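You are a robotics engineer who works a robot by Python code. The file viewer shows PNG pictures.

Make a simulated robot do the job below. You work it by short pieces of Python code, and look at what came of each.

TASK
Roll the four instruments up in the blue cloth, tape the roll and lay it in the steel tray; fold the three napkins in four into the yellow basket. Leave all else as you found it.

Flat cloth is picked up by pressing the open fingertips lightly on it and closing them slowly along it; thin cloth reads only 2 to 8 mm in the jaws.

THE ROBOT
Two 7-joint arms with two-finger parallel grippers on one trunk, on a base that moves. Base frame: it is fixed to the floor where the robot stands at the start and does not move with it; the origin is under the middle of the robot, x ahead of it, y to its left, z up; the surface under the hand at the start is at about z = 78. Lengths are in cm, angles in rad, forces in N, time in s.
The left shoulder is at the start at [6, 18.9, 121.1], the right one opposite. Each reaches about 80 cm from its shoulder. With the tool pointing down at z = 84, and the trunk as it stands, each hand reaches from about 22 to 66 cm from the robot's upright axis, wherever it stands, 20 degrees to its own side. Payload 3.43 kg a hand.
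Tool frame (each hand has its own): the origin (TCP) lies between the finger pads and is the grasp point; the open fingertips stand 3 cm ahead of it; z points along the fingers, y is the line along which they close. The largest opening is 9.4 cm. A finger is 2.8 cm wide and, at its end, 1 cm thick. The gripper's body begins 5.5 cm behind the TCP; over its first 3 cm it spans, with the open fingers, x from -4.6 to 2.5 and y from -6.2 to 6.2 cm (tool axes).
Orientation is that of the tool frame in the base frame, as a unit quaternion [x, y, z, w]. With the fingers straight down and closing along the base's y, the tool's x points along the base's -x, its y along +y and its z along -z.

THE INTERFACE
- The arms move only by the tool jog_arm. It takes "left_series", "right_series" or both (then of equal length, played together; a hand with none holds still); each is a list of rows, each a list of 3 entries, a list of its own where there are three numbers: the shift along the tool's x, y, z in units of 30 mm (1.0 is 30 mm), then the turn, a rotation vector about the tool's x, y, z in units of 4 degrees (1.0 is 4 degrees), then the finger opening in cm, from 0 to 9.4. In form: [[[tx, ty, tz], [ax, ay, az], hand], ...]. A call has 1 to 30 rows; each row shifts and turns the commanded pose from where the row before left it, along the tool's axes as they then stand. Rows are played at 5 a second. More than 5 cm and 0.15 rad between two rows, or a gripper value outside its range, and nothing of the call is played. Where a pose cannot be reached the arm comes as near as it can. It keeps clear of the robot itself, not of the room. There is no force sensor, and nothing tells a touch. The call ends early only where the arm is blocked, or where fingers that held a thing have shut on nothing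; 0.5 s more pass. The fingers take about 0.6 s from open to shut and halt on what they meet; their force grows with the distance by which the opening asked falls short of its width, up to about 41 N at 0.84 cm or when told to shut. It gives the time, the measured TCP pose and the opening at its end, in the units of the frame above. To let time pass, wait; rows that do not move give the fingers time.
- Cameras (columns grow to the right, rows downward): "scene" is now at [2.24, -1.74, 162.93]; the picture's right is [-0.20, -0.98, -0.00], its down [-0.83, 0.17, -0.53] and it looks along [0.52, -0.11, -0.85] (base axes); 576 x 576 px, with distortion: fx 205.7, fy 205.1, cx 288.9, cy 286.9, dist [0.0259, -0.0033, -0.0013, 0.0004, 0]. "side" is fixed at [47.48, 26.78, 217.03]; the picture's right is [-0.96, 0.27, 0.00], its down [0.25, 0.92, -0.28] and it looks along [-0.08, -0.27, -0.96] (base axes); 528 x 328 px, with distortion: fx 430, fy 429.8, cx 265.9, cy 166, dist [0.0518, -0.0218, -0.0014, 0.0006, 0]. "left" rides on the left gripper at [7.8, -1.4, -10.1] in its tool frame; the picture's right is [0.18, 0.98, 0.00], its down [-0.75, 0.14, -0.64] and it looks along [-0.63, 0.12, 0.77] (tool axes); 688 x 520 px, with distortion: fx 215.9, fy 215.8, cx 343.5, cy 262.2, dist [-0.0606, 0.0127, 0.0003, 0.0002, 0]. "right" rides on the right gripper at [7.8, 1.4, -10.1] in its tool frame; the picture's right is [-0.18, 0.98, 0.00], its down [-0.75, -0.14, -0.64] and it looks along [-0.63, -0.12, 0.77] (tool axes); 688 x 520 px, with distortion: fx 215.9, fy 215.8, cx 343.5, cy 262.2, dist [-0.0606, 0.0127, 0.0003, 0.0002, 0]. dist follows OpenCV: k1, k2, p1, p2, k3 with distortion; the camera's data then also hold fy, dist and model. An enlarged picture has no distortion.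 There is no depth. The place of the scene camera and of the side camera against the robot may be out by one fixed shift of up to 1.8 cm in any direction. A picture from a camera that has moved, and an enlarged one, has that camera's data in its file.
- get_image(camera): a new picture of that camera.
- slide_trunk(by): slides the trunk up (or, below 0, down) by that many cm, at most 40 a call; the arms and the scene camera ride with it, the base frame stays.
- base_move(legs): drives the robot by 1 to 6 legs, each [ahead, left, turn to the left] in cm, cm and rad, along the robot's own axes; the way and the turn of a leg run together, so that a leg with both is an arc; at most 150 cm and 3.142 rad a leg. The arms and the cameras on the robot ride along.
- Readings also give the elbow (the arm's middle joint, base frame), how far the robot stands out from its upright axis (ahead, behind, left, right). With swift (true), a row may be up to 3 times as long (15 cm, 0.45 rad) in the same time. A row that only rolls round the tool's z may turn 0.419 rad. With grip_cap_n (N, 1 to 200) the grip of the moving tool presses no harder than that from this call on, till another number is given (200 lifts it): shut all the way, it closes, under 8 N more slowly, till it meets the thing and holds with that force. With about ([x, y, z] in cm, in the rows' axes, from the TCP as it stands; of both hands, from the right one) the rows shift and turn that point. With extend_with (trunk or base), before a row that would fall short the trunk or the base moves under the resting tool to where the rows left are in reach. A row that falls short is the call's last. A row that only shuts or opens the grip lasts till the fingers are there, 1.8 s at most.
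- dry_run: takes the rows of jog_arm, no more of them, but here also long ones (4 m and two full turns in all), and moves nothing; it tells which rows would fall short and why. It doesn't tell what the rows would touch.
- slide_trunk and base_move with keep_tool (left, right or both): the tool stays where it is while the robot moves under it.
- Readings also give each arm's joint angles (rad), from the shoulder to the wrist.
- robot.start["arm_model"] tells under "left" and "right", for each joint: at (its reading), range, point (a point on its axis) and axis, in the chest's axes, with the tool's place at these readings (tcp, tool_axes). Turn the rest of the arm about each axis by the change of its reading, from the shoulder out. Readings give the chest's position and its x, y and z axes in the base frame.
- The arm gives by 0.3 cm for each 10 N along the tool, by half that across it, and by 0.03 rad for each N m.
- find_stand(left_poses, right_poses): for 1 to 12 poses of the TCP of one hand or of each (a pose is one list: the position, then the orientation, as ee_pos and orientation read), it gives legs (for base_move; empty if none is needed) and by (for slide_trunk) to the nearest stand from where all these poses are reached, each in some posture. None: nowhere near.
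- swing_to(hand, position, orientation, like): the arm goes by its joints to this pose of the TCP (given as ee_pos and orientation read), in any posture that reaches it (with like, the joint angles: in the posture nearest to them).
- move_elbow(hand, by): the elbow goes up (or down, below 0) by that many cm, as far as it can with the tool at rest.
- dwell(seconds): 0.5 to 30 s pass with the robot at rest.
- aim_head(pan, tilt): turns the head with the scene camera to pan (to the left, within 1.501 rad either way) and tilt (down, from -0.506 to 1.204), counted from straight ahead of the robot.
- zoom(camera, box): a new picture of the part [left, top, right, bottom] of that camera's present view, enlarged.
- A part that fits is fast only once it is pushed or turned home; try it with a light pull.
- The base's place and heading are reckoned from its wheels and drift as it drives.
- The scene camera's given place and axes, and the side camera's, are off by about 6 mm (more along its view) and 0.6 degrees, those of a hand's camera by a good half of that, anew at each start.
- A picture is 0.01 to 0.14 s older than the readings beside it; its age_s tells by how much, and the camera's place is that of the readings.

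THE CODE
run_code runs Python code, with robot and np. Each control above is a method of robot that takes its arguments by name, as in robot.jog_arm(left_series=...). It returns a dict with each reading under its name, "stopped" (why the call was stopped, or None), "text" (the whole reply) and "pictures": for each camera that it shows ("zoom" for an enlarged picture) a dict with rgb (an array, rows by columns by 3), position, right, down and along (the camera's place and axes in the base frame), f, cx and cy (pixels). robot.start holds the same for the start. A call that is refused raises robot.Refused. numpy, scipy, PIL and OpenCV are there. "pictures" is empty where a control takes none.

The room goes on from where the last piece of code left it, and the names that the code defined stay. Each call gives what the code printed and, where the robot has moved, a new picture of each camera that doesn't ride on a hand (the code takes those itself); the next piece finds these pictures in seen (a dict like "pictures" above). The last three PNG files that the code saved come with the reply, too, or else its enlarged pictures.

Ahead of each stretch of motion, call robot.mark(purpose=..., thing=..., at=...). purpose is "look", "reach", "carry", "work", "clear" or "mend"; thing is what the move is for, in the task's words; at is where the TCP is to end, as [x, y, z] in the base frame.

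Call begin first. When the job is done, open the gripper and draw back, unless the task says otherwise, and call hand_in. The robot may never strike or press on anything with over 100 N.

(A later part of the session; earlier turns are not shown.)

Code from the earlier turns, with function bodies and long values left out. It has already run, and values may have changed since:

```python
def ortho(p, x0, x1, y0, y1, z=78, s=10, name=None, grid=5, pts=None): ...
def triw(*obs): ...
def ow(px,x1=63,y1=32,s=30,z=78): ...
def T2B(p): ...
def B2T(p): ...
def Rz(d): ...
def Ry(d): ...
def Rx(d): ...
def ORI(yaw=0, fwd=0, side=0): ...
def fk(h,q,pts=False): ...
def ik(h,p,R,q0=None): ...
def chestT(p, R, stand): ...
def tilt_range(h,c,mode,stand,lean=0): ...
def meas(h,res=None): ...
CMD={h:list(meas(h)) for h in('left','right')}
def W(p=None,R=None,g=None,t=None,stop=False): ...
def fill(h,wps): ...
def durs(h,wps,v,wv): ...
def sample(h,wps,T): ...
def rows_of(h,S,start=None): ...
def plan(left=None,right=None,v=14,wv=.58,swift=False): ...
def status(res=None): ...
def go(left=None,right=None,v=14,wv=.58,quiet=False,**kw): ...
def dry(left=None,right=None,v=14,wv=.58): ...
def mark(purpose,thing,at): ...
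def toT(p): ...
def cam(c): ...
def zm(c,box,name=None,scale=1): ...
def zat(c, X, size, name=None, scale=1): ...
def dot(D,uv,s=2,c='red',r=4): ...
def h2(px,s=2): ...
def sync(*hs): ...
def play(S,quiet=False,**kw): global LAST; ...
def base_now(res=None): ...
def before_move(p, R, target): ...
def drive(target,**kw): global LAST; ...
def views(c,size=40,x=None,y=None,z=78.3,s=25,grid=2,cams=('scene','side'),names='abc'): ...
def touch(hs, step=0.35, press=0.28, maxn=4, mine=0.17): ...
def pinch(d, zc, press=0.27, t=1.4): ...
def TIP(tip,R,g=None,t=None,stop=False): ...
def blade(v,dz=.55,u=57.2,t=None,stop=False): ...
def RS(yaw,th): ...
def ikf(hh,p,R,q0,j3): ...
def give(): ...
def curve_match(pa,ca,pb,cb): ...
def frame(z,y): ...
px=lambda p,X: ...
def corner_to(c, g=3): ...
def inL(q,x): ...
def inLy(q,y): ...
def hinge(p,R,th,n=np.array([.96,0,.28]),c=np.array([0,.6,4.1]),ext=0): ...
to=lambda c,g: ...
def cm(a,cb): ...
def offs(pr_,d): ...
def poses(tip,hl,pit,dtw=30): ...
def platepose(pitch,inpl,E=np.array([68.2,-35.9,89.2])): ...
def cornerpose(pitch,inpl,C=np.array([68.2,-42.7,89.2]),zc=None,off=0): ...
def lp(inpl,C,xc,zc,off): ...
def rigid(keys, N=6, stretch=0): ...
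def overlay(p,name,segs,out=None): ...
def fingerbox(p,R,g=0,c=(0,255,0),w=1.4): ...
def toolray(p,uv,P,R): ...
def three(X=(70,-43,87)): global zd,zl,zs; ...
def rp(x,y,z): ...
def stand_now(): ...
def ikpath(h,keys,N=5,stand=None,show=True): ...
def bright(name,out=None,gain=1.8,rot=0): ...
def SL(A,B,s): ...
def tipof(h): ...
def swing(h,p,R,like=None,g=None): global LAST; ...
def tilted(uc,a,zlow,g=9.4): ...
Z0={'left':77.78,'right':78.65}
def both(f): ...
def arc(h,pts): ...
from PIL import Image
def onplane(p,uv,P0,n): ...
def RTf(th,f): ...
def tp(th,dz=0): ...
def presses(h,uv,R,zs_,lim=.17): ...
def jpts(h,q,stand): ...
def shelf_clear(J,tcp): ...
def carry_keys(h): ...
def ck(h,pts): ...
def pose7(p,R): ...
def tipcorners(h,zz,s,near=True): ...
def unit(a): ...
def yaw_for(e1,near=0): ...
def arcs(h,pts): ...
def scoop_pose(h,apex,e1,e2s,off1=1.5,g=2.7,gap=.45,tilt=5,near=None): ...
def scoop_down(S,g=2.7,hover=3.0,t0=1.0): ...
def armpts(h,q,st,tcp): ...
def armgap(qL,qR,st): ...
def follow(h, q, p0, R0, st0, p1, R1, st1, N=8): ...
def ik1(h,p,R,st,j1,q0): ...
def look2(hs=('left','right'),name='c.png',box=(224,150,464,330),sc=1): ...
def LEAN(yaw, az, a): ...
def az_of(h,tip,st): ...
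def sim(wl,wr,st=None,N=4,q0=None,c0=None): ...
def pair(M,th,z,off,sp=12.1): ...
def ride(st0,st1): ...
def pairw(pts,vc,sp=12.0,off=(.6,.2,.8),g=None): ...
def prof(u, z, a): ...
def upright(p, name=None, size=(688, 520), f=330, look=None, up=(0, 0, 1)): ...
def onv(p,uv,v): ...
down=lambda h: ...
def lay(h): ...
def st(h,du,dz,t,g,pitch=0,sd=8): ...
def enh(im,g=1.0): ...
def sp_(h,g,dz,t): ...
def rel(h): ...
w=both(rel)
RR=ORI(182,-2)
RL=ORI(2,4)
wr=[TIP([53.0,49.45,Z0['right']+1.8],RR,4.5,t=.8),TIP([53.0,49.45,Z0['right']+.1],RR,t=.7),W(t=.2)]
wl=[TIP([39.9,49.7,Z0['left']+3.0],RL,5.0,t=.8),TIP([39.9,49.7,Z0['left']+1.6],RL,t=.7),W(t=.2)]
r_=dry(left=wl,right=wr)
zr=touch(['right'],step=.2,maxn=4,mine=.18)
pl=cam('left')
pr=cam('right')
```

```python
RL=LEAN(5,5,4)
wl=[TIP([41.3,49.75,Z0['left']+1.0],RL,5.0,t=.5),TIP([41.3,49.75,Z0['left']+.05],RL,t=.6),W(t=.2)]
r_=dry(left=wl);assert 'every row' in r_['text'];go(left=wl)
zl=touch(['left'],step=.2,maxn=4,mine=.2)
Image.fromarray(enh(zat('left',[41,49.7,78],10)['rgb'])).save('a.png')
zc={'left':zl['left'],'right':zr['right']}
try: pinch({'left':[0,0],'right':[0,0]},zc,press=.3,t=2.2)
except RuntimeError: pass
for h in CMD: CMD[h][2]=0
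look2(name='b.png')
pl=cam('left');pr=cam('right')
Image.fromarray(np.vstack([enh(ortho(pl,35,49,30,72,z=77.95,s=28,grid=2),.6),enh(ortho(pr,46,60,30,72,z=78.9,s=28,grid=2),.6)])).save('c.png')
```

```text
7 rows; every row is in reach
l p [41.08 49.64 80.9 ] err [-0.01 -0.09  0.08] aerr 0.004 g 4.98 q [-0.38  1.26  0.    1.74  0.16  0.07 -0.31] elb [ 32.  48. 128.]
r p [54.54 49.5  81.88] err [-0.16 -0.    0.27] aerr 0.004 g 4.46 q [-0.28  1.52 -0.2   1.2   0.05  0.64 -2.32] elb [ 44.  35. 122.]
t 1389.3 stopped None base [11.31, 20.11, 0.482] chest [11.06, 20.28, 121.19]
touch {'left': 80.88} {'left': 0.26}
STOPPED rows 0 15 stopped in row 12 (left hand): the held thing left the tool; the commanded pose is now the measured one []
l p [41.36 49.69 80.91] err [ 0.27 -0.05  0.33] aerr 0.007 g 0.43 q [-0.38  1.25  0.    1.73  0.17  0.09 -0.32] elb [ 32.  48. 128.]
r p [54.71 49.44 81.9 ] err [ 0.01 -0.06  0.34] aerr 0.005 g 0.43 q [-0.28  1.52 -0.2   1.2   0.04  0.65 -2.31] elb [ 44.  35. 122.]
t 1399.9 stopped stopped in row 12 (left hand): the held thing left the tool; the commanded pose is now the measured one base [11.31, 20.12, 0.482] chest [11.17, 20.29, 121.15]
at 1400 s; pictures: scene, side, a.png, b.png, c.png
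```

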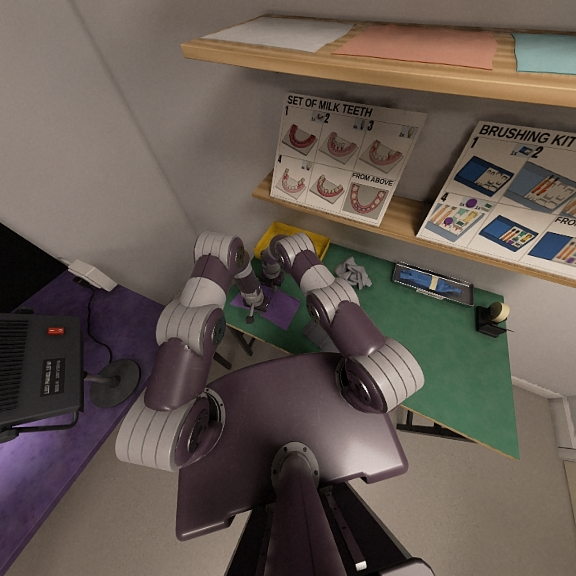

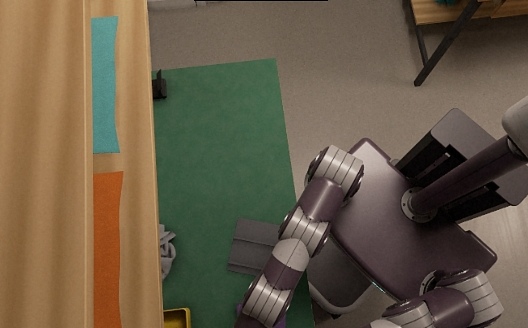

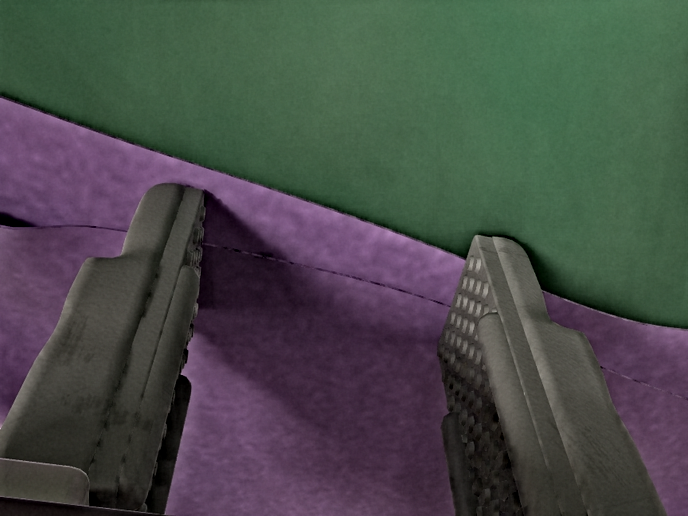

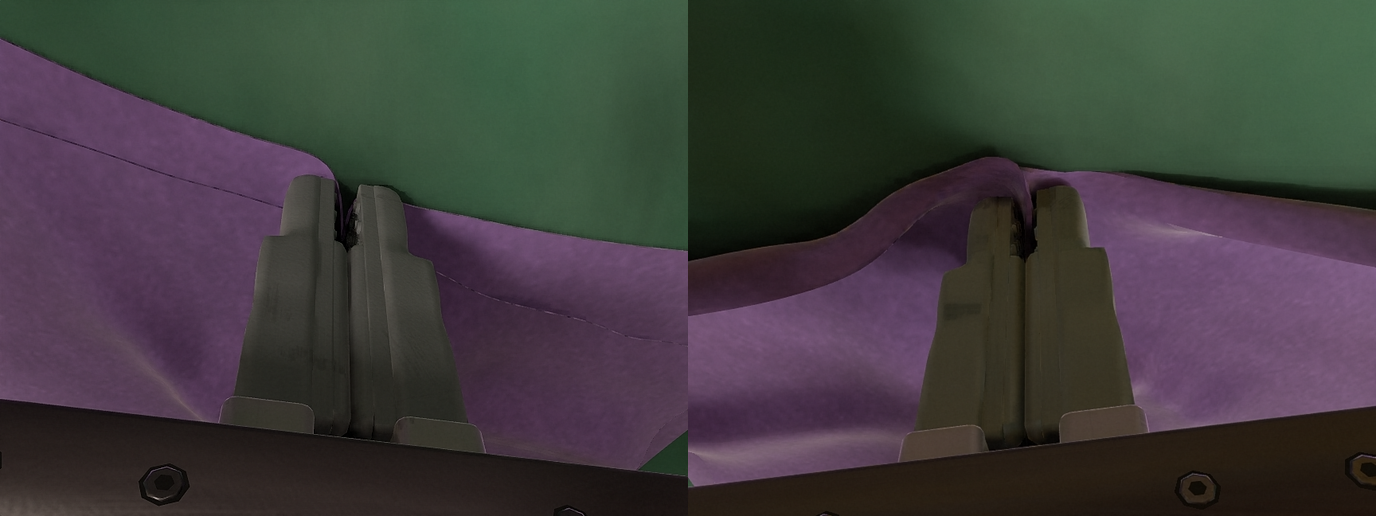

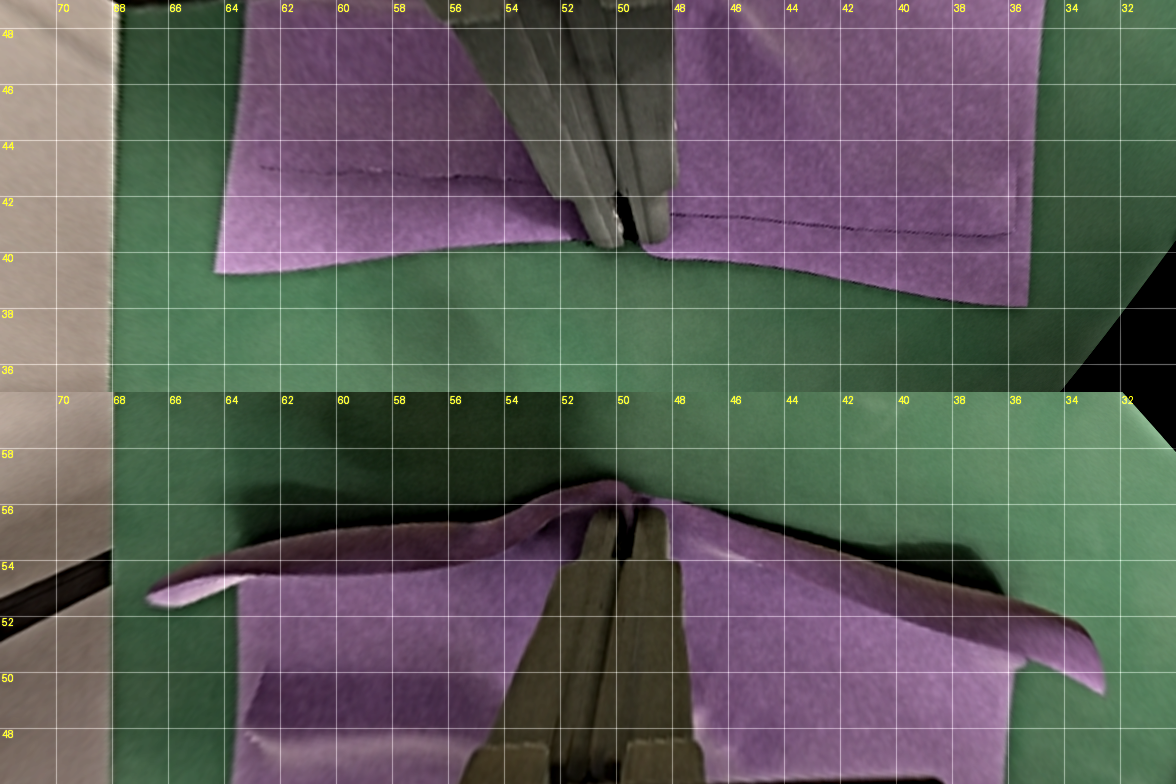

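```python
mark('work','purple napkin',[47.5,49.6,98])
st_=stand_now();tL,tR=tipof('left'),tipof('right');print(tL,tR)
wl=[W(None,None,0,t=.4),TIP(tL+[.2,0,7],LEAN(5,az_of('left',tL,st_),2),t=1.6)]
wr=[W(None,None,0,t=.4),TIP(tR+[-.2,.1,7],ORI(183,-2),t=1.6)]
r_=dry(left=wl,right=wr);assert 'every row' in r_['text']
go(left=wl,right=wr)
look2(box=(194,130,494,355),name='b.png')
Image.fromarray(enh(zat('scene',[47,50,82],42)['rgb'])).resize((1000,1000),Image.LANCZOS).save('c.png')
```

```text
[41.57396672 49.69185582 77.91740386] [54.60594934 49.43629583 78.90195147]
10 rows; every row is in reach
l p [41.63 49.69 87.86] err [-0.05  0.03 -0.06] aerr 0.003 g 0.23 q [-0.39  1.08 -0.03  1.84 -0.02  0.22 -0.12] elb [ 31.  47. 134.]
r p [54.5  49.57 88.86] err [-0.01  0.04 -0.04] aerr 0.004 g 0.23 q [-0.29  1.33 -0.2   1.35  0.04  0.69 -2.32] elb [ 43.  34. 129.]
t 1402.7 stopped None base [11.31, 20.11, 0.482] chest [11.21, 20.31, 121.17]
at 1403 s; pictures: scene, side, b.png, c.png
```

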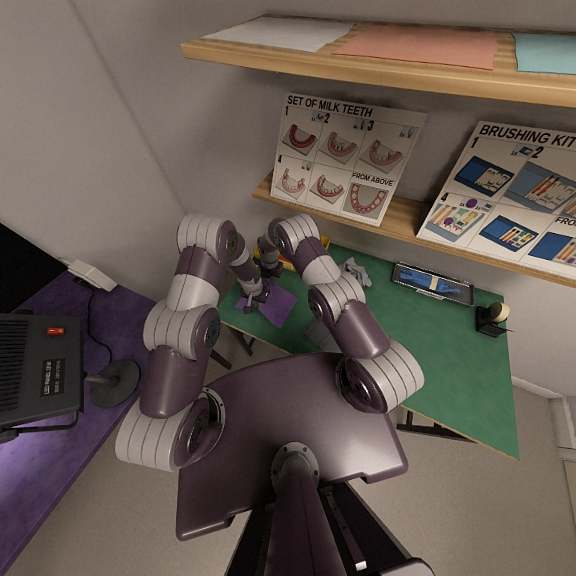

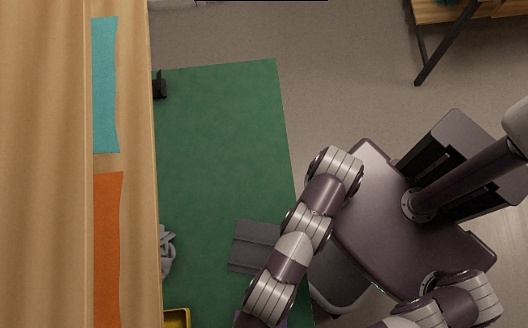

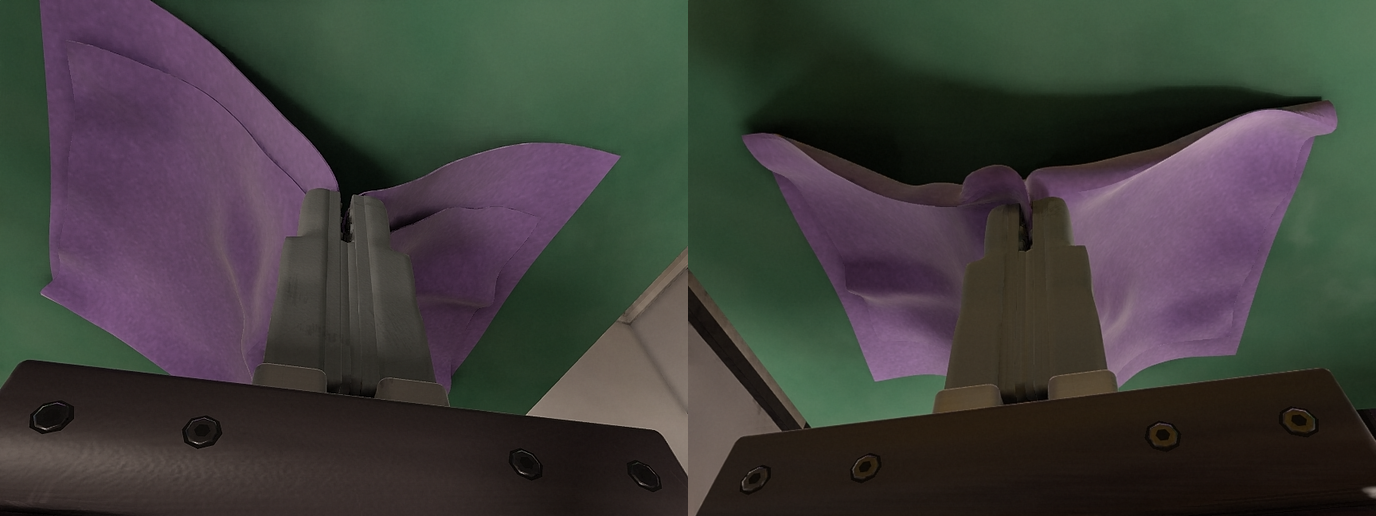

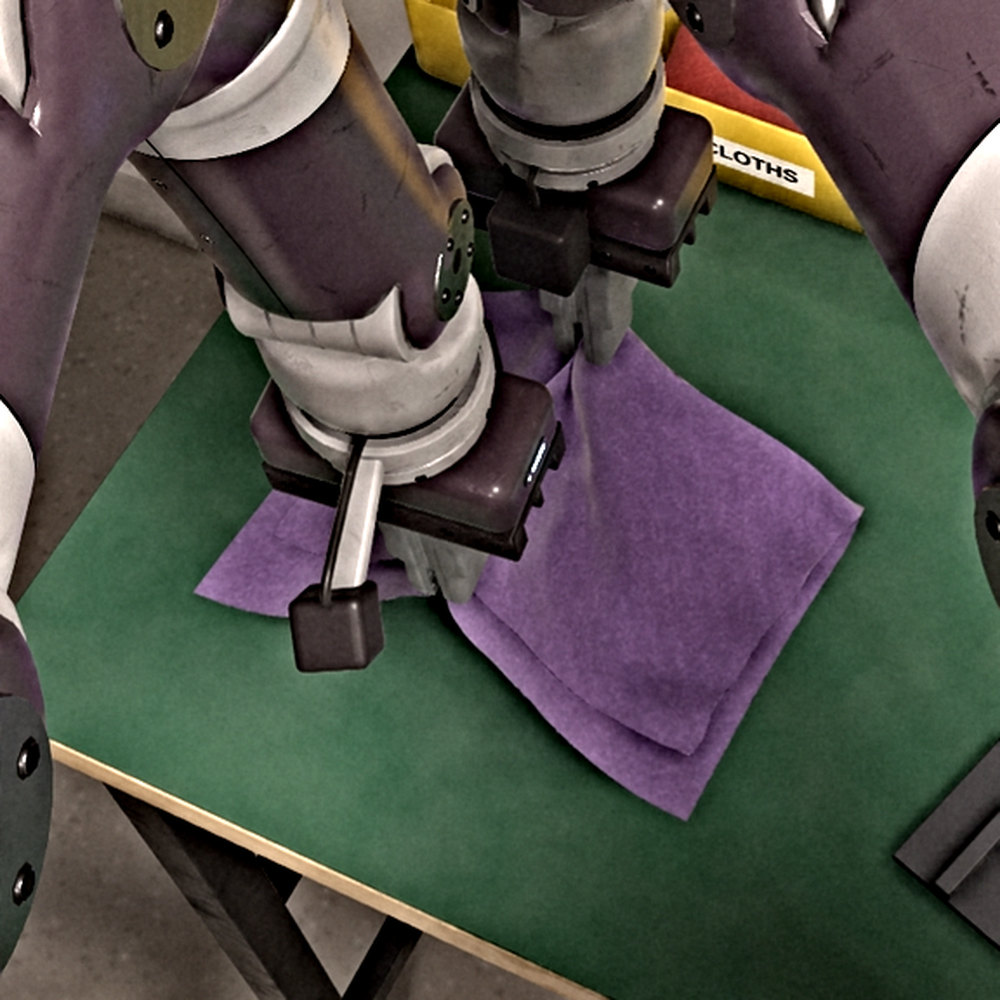

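```python
st_=stand_now();o0=np.array([.5,-.1,1.0]);o1=Rz(35.6)@np.array([.6,.2,.8]);wl=[];wr=[]
for th,z,s,a_,Mm,t in((181,93,0,3,[48.3,49.7],1.0),(163,97,.33,6,[49.3,50.5],1.0),(125.6,100,1,14,[50.5,51.6],1.4)):
    a,b=pair(np.array(Mm),th,z+.45,o0+(o1-o0)*s,12.15)
    wl.append(TIP(a,LEAN(th-180+(4 if s==0 else 0),az_of('left',a,st_),a_),t=t));wr.append(TIP(b,LEAN(th+(2 if s==0 else 0),az_of('right',b,st_),a_ if s else 0),t=t))
sim(wl,wr)
r_=dry(left=wl,right=wr);assert 'every row' in r_['text']
go(left=wl,right=wr)
look2(box=(194,100,494,325),name='b.png')
Image.fromarray(enh(zat('scene',[50,52,92],42)['rgb'])).resize((900,900),Image.LANCZOS).save('c.png')
```

```text
L [-0.39  0.88 -0.08  1.95  0.    0.35 -0.14] 0.0 R [-0.3   1.15 -0.23  1.45  0.    0.77 -2.27] 0.0 gap 3.7 shelf [np.float64(32.4), np.float64(19.0)]
L [-0.34  0.8  -0.12  1.95  0.    0.4  -0.58] 0.0 R [-0.28  1.   -0.23  1.63  0.    0.64 -1.95] 0.0 gap 4.4 shelf [np.float64(31.4), np.float64(19.0)]
L [-0.28  0.79 -0.15  1.9  -0.    0.36 -1.29] 0.0 R [-0.27  0.81 -0.19  1.89  0.    0.4  -1.3 ] 0.0 gap 5.2 shelf [np.float64(28.3), np.float64(20.5)]
17 rows; every row is in reach
l p [ 46.07  56.02 102.86] err [-0.03 -0.02 -0.1 ] aerr 0.004 g 0.23 q [-0.28  0.76 -0.1   1.88 -0.01  0.35 -1.27] elb [ 24.  48. 143.]
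r p [ 53.71  46.4  103.72] err [-0.05  0.05 -0.04] aerr 0.003 g 0.2 q [-0.28  0.77 -0.14  1.87 -0.01  0.39 -1.29] elb [ 38.  28. 143.]
t 1406.7 stopped None base [11.31, 20.11, 0.482] chest [11.16, 20.31, 121.17]
at 1408 s; pictures: scene, side, b.png, c.png
```

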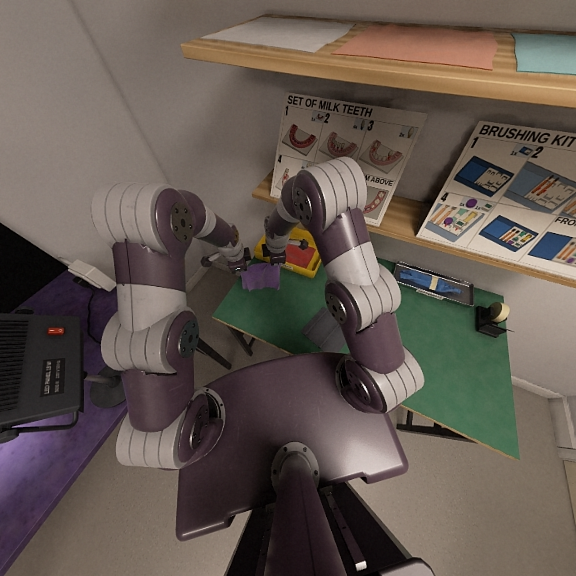

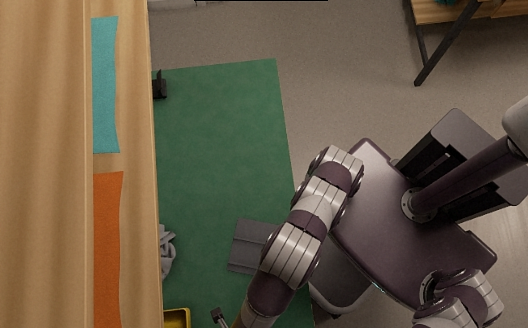

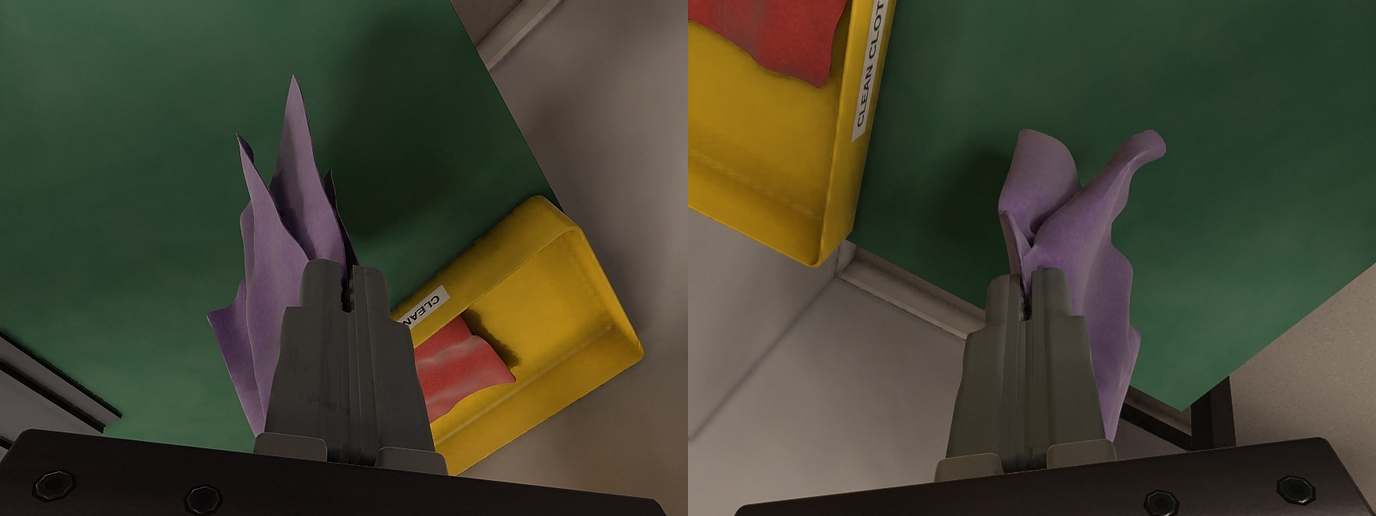

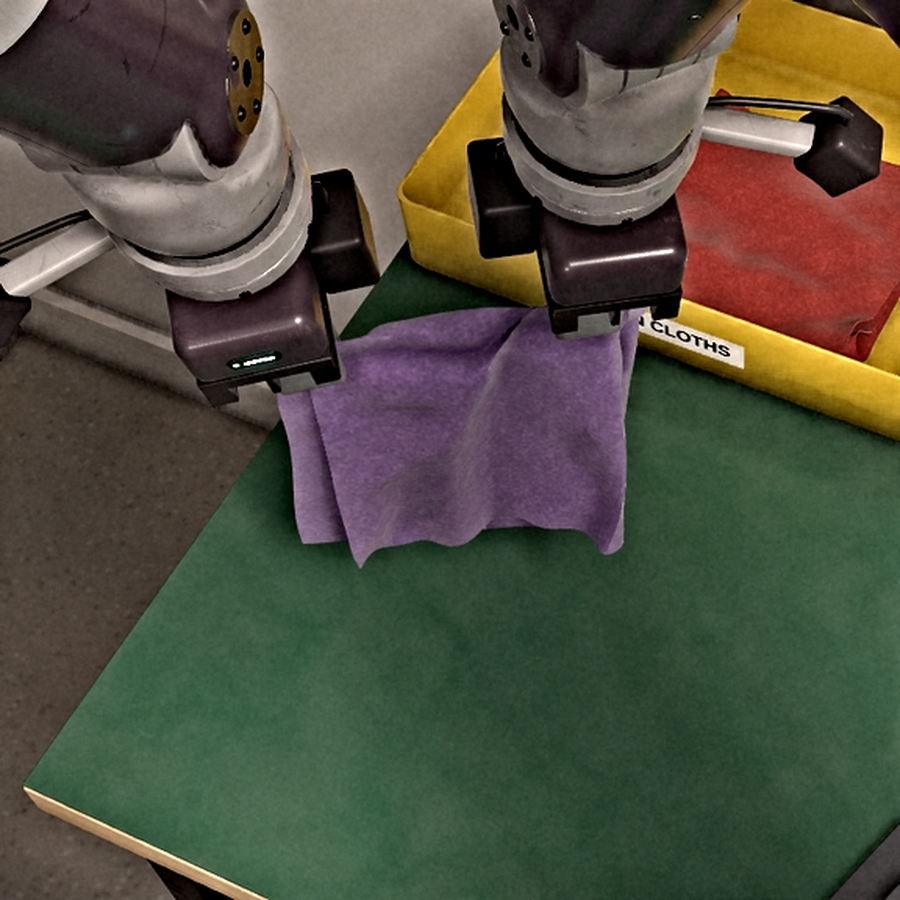

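```python
mark('carry','purple napkin',[73,47,84])
drive((11.8,35.7,0))
for h in CMD: CMD[h][2]=0
pin=[(65,101.5,30,3,1.0),(70.5,100.6,46,7,1.0),(76.5,97.2,57,7,.8),(86.5,95.6,67,7,1.2)]
for p in pin: print(prof(*p[:3]))
wl,wr=pairw(pin,47.3);wl[0],wr[0]=[x[0] for x in pairw(pin[:1],43)]
ps=cam('scene');ortho(ps,55,100,20,80,z=79,s=14,name='a.png')
r_=dry(left=wl,right=wr)
```

```text
base now [ 1.1367e+01  3.6095e+01 -6.0000e-03] None
l p [ 62.21  41.44 102.91] err [0. 0. 0.] aerr 0.000 g 0.2 q [-0.28  0.76 -0.1   1.88 -0.01  0.35 -1.27] elb [ 40.  48. 143.]
r p [ 62.78  29.17 103.7 ] err [0. 0. 0.] aerr 0.000 g 0.2 q [-0.27  0.77 -0.14  1.87 -0.01  0.39 -1.29] elb [ 39.  23. 143.]
t 1409.9 stopped None base [16.22, 34.19, -0.144] chest [16.3, 33.93, 121.19]
(np.float64(7.3), np.float64(16.4))
(np.float64(4.8), np.float64(15.0))
(np.float64(2.3), np.float64(11.7))
(np.float64(2.0), np.float64(10.8))
20 rows; every row is in reach
at 1411 s; pictures: scene, side, a.png
```

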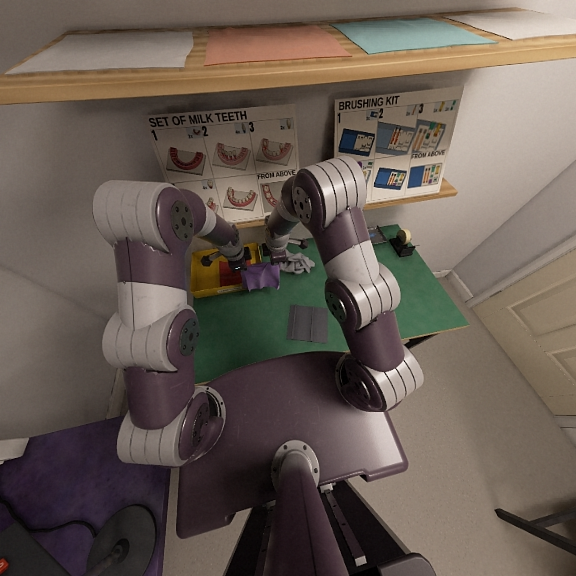

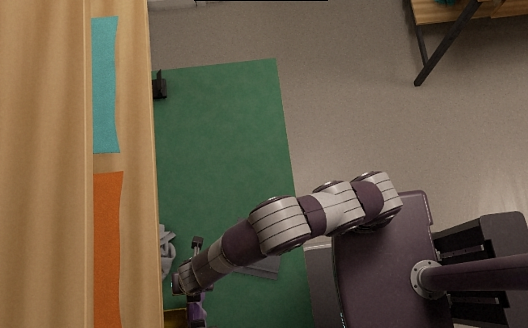

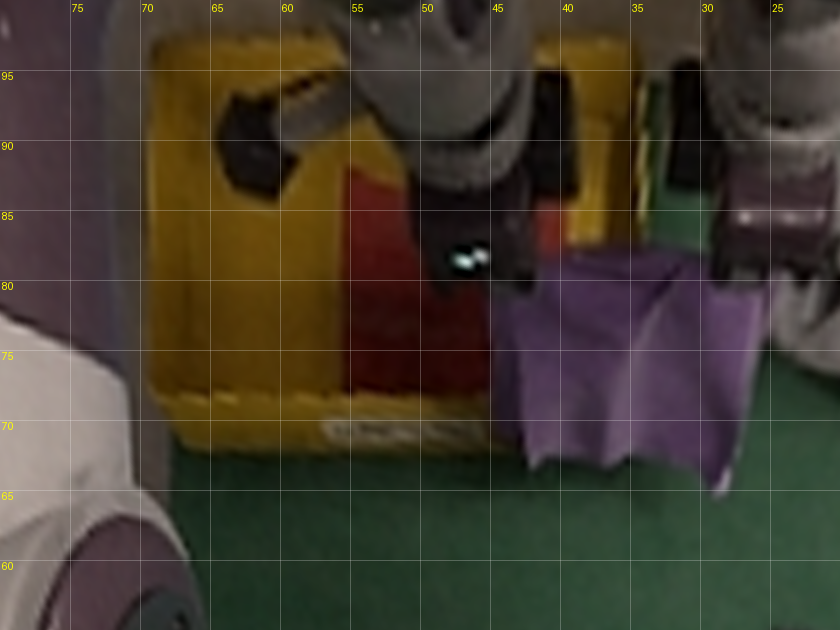

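```python
pin=[(65,101.5,30,3,1.0),(70.5,100.5,47,7,1.0),(76.5,97.0,60,7,.8),(87,95.4,68,7,1.2)]
for p in pin: print(prof(*p[:3]))
wl,wr=pairw(pin,47.2);wl[0],wr[0]=[x[0] for x in pairw(pin[:1],43)]
r_=dry(left=wl,right=wr);assert 'every row' in r_['text']
go(left=wl,right=wr)
pl=cam('left');pr=cam('right')
Image.fromarray(np.hstack([pl['rgb'],pr['rgb']])).save('b.png')
Image.fromarray(np.hstack([enh(upright(pl,look=[85,52,85],f=450),.5),enh(upright(pr,look=[85,42,85],f=450),.5)])).save('a.png')
```

```text
(np.float64(7.3), np.float64(16.4))
(np.float64(5.0), np.float64(14.9))
(np.float64(3.0), np.float64(11.0))
(np.float64(2.4), np.float64(10.5))
20 rows; every row is in reach
l p [84.29 52.99 96.42] err [ 0.05  0.15 -0.1 ] aerr 0.002 g 0.2 q [-0.08  0.97  1.11  0.21 -2.56  0.39  1.06] elb [ 43.  52. 119.]
r p [84.89 41.17 97.27] err [ 0.05  0.13 -0.05] aerr 0.005 g 0.2 q [-0.43  1.43  0.02  0.93 -2.54  0.48  1.18] elb [ 46.  30. 122.]
t 1415.5 stopped None base [16.22, 34.18, -0.143] chest [16.4, 34.0, 121.2]
at 1416 s; pictures: scene, side, b.png, a.png
```

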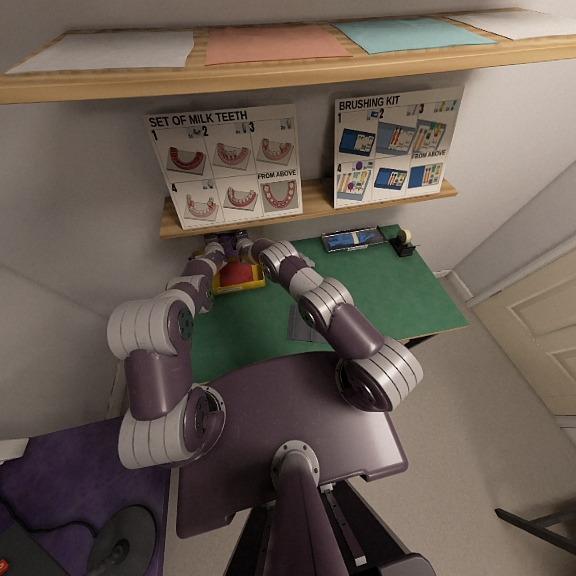

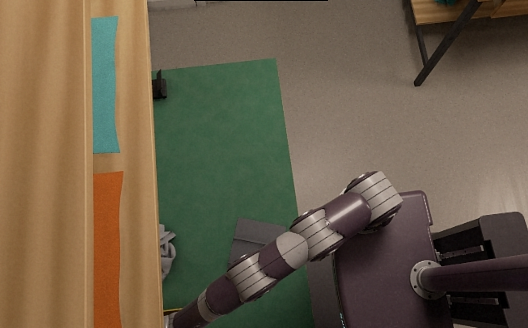

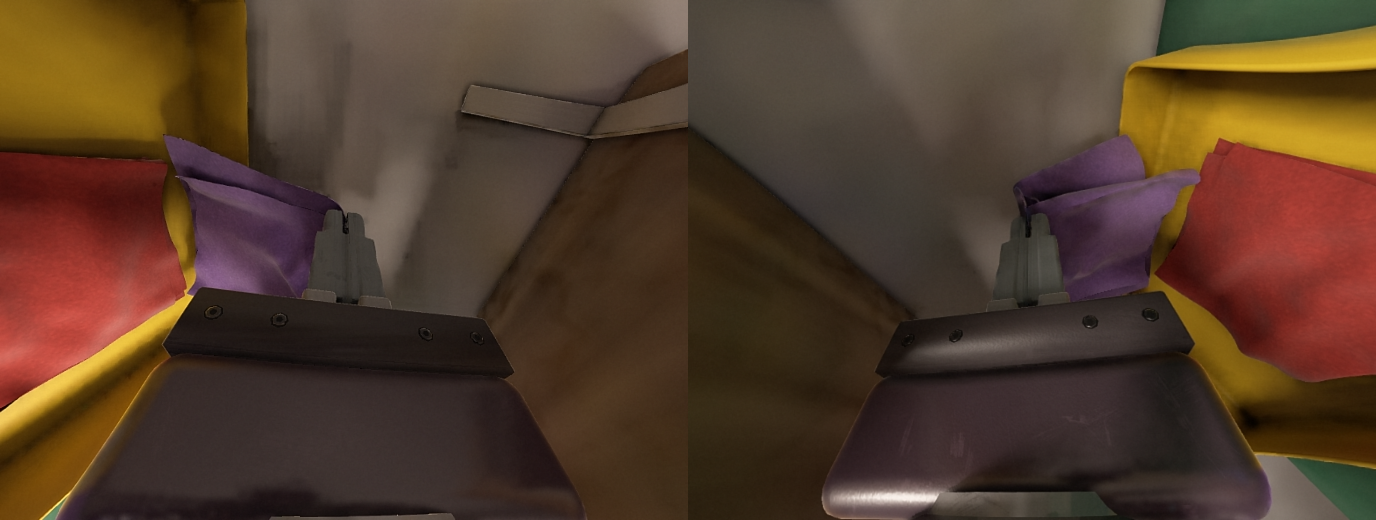

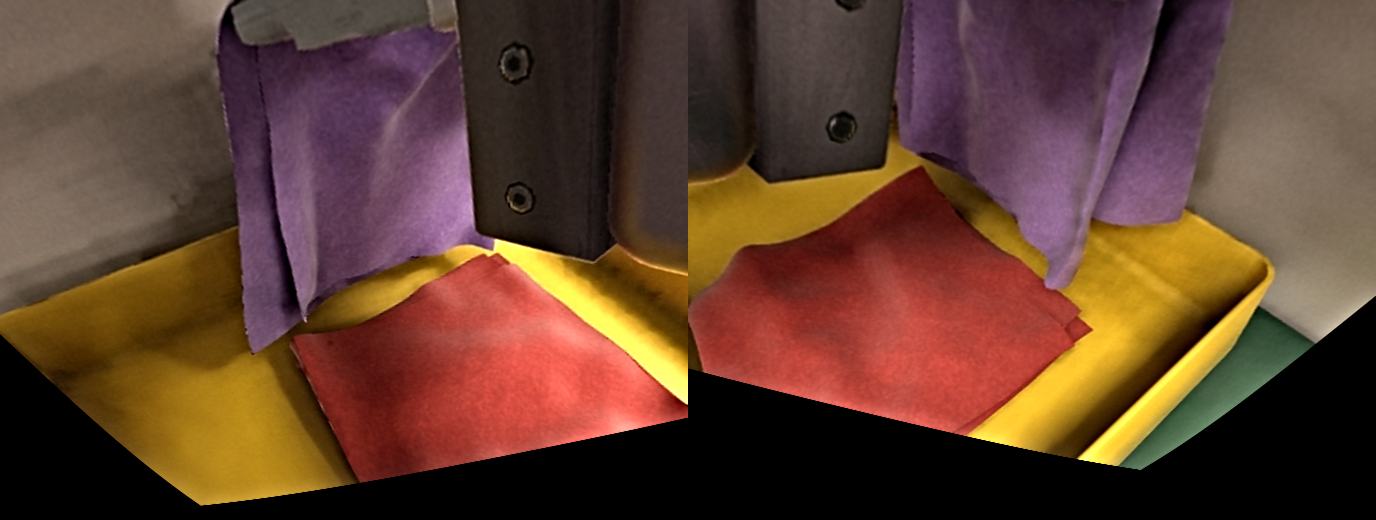

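```python
pdr=[(88.6,94.2,68,7,.6),(86.6,92.9,61,7,.6),(82.5,90.8,50,7,.6),(78.5,87.7,37,7,.8)]
for p in pdr: print(p,prof(*p[:3]))
wl,wr=pairw(pdr,47.2)
r_=dry(left=wl,right=wr);assert 'every row' in r_['text']
go(left=wl,right=wr)
look2(box=(234,110,454,275),name='b.png')
```

```text
(88.6, 94.2, 68, 7, 0.6) (np.float64(3.6), np.float64(10.0))
(86.6, 92.9, 61, 7, 0.6) (np.float64(3.5), np.float64(9.7))
(82.5, 90.8, 50, 7, 0.6) (np.float64(3.8), np.float64(7.6))
(78.5, 87.7, 37, 7, 0.8) (np.float64(4.5), np.float64(5.8))
13 rows; every row is in reach
l p [76.75 52.92 90.  ] err [ 0.05  0.09 -0.08] aerr 0.003 g 0.2 q [-0.08  1.    0.5   1.08 -1.92  0.19  0.43] elb [ 47.  52. 127.]
r p [77.49 41.08 90.91] err [0.18 0.05 0.03] aerr 0.004 g 0.2 q [-0.43  1.44 -0.22  1.19 -0.99  0.16 -0.25] elb [ 46.  30. 125.]
t 1418.9 stopped None base [16.22, 34.18, -0.143] chest [16.41, 33.99, 120.83]
at 1419 s; pictures: scene, side, b.png
```

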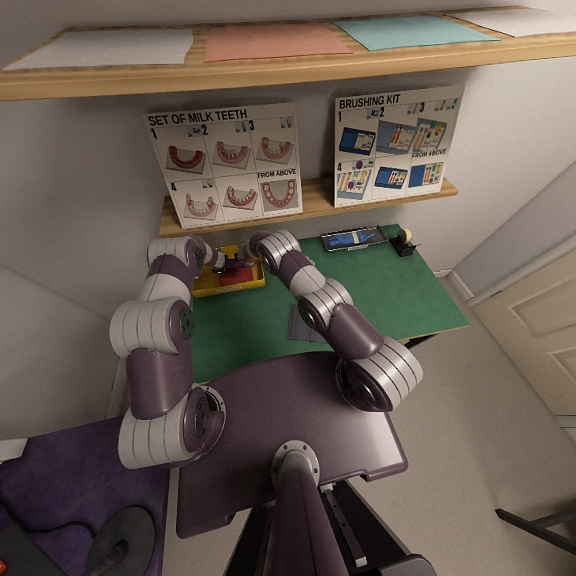

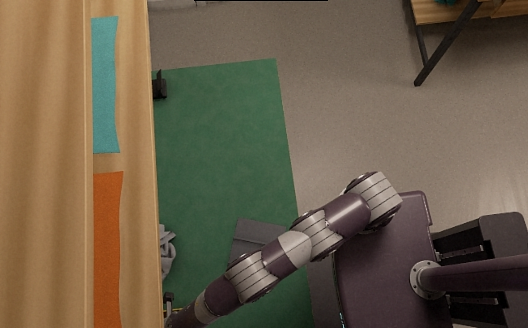

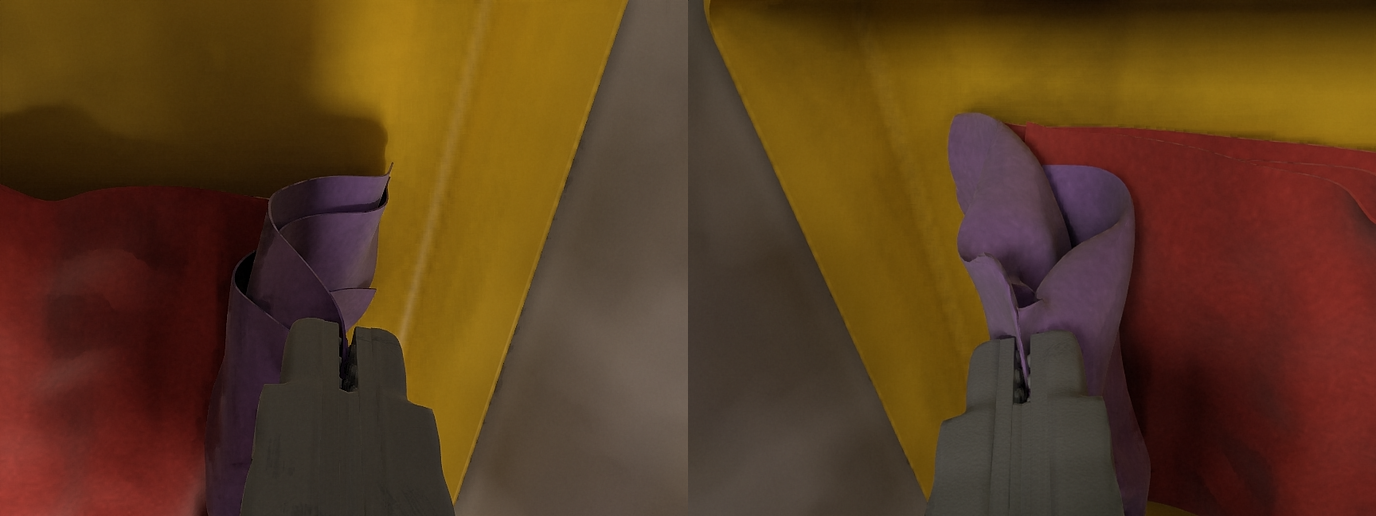

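```python
pdr=[(75,84.3,22,7,.8),(72.7,81.5,12,7,.8)]
wl,wr=pairw(pdr,47.2)
r_=dry(left=wl,right=wr);assert 'every row' in r_['text']
go(left=wl,right=wr)
pl=cam('left');pr=cam('right')
look2(box=(234,90,534,315)) if False else None
a=robot.zoom(camera='left',box=[284,120,524,300])['pictures']['zoom']['rgb'];b=robot.zoom(camera='right',box=[164,120,404,300])['pictures']['zoom']['rgb']
Image.fromarray(np.hstack([enh(a,.7),enh(b,.7)])).save('b.png')
Image.fromarray(np.hstack([enh(ortho(pl,64,94,34,62,z=80,s=24,grid=2),.5),enh(ortho(pr,64,94,34,62,z=80.5,s=24,grid=2),.5)])).save('a.png')
```

```text
8 rows; every row is in reach
l p [72.15 52.89 84.29] err [ 0.06  0.05 -0.12] aerr 0.003 g 0.2 q [-0.08  1.45 -0.2   1.28 -0.33  0.43 -1.18] elb [ 49.  52. 125.]
r p [72.74 41.09 85.21] err [ 0.06  0.05 -0.  ] aerr 0.007 g 0.2 q [-0.41  1.63 -0.25  0.87  0.06  0.65 -1.23] elb [ 47.  29. 119.]
t 1420.9 stopped None base [16.22, 34.18, -0.143] chest [16.44, 33.99, 120.83]
at 1421 s; pictures: scene, side, b.png, a.png
```

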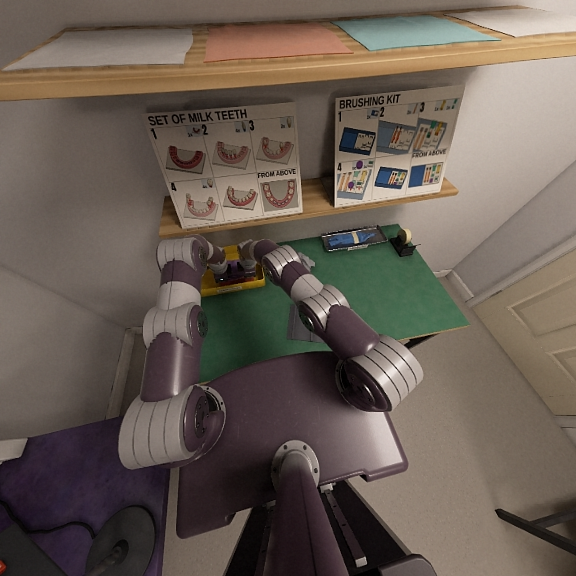

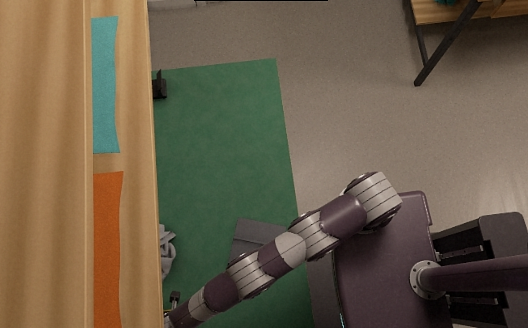

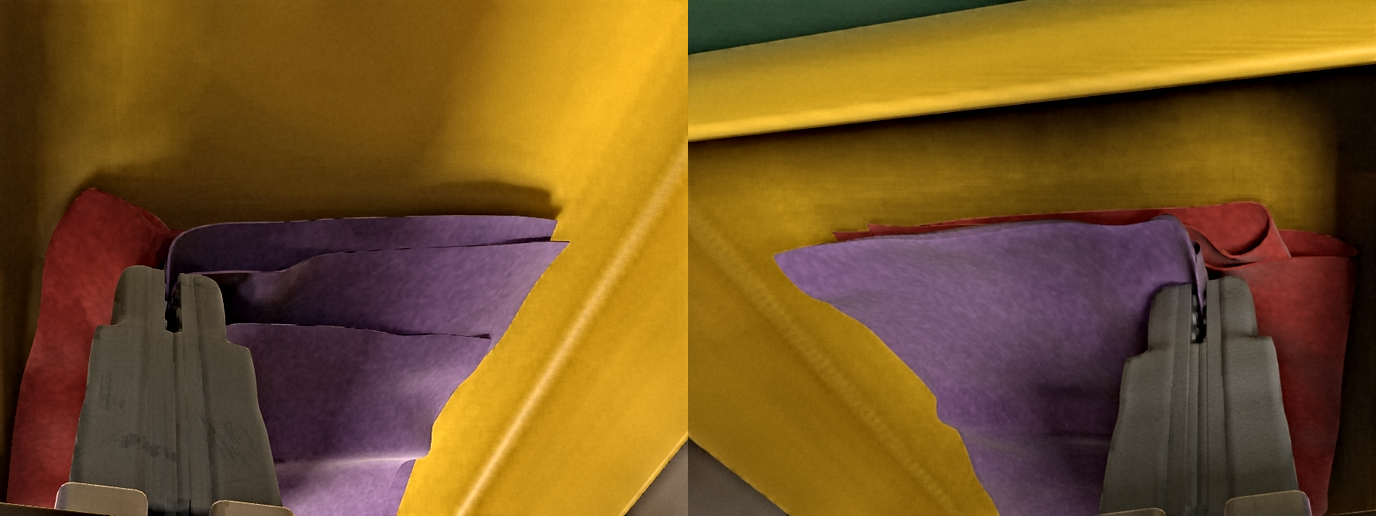

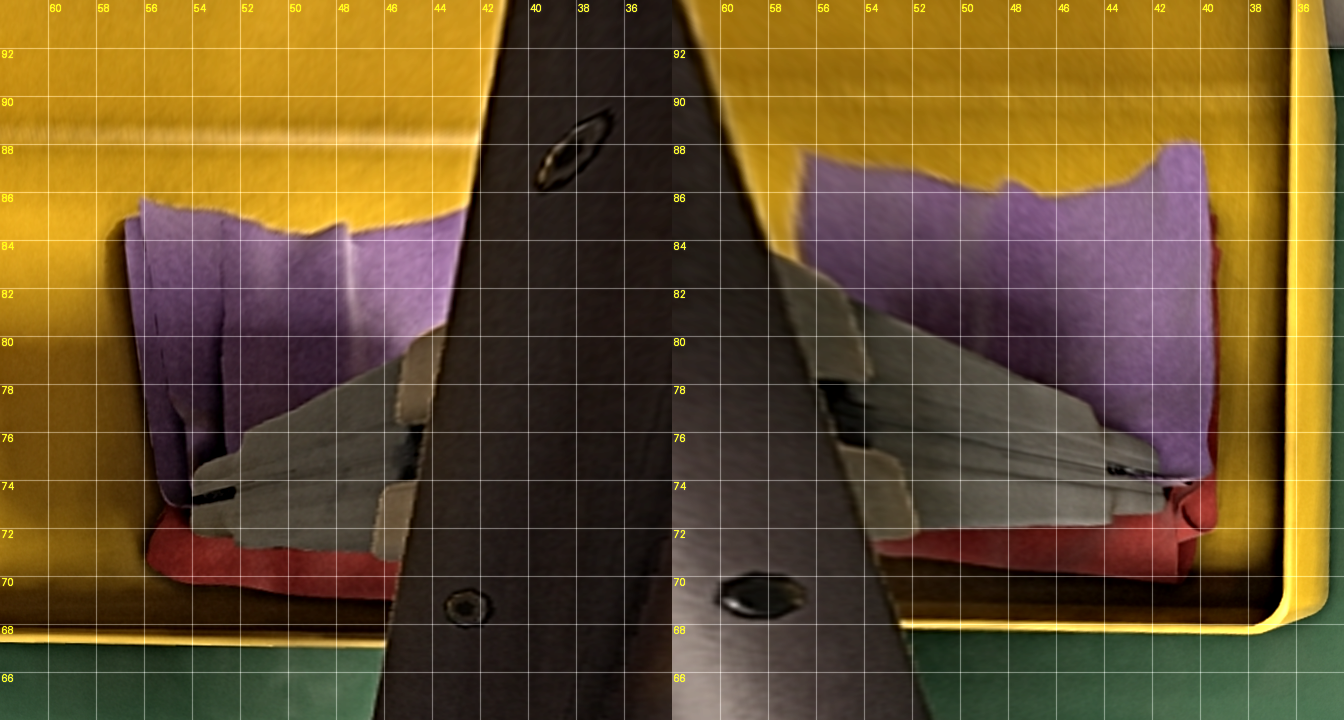

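```python
mark('clear','purple napkin',[72,47,90])
wl,wr=pairw([(72.2,81.4,12,7,.6)],47.2,g=1.8)
a,b=pairw([(71.3,82.2,10,7,.6),(71.0,84.5,10,7,.5),(71.3,87.5,14,7,.6)],47.2,g=1.8);wl+=a;wr+=b
print([prof(*p) for p in[(71.3,82.2,10),(71,84.5,10)]])
r_=dry(left=wl,right=wr);assert 'every row' in r_['text']
go(left=wl,right=wr)
pl=cam('left');pr=cam('right')
a=robot.zoom(camera='left',box=[264,100,504,280])['pictures']['zoom']['rgb'];b=robot.zoom(camera='right',box=[184,100,424,280])['pictures']['zoom']['rgb']
Image.fromarray(np.hstack([enh(a,.7),enh(b,.7)])).save('b.png')
Image.fromarray(np.hstack([enh(ortho(pl,64,94,34,62,z=80,s=24,grid=2),.5),enh(ortho(pr,64,94,34,62,z=80.8,s=24,grid=2),.5)])).save('a.png')
```

```text
[(np.float64(3.0), np.float64(1.1)), (np.float64(2.2), np.float64(1.5))]
12 rows; every row is in reach
l p [70.61 52.87 90.29] err [ 0.03  0.03 -0.1 ] aerr 0.003 g 1.82 q [-0.08  1.23 -0.17  1.51 -0.4   0.37 -1.1 ] elb [ 48.  52. 131.]
r p [71.24 41.1  91.18] err [ 0.06  0.07 -0.01] aerr 0.004 g 1.82 q [-0.42  1.37 -0.21  1.18  0.03  0.53 -1.2 ] elb [ 46.  30. 127.]
t 1424.1 stopped None base [16.22, 34.18, -0.143] chest [16.41, 33.99, 120.83]
at 1424 s; pictures: scene, side, b.png, a.png
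```

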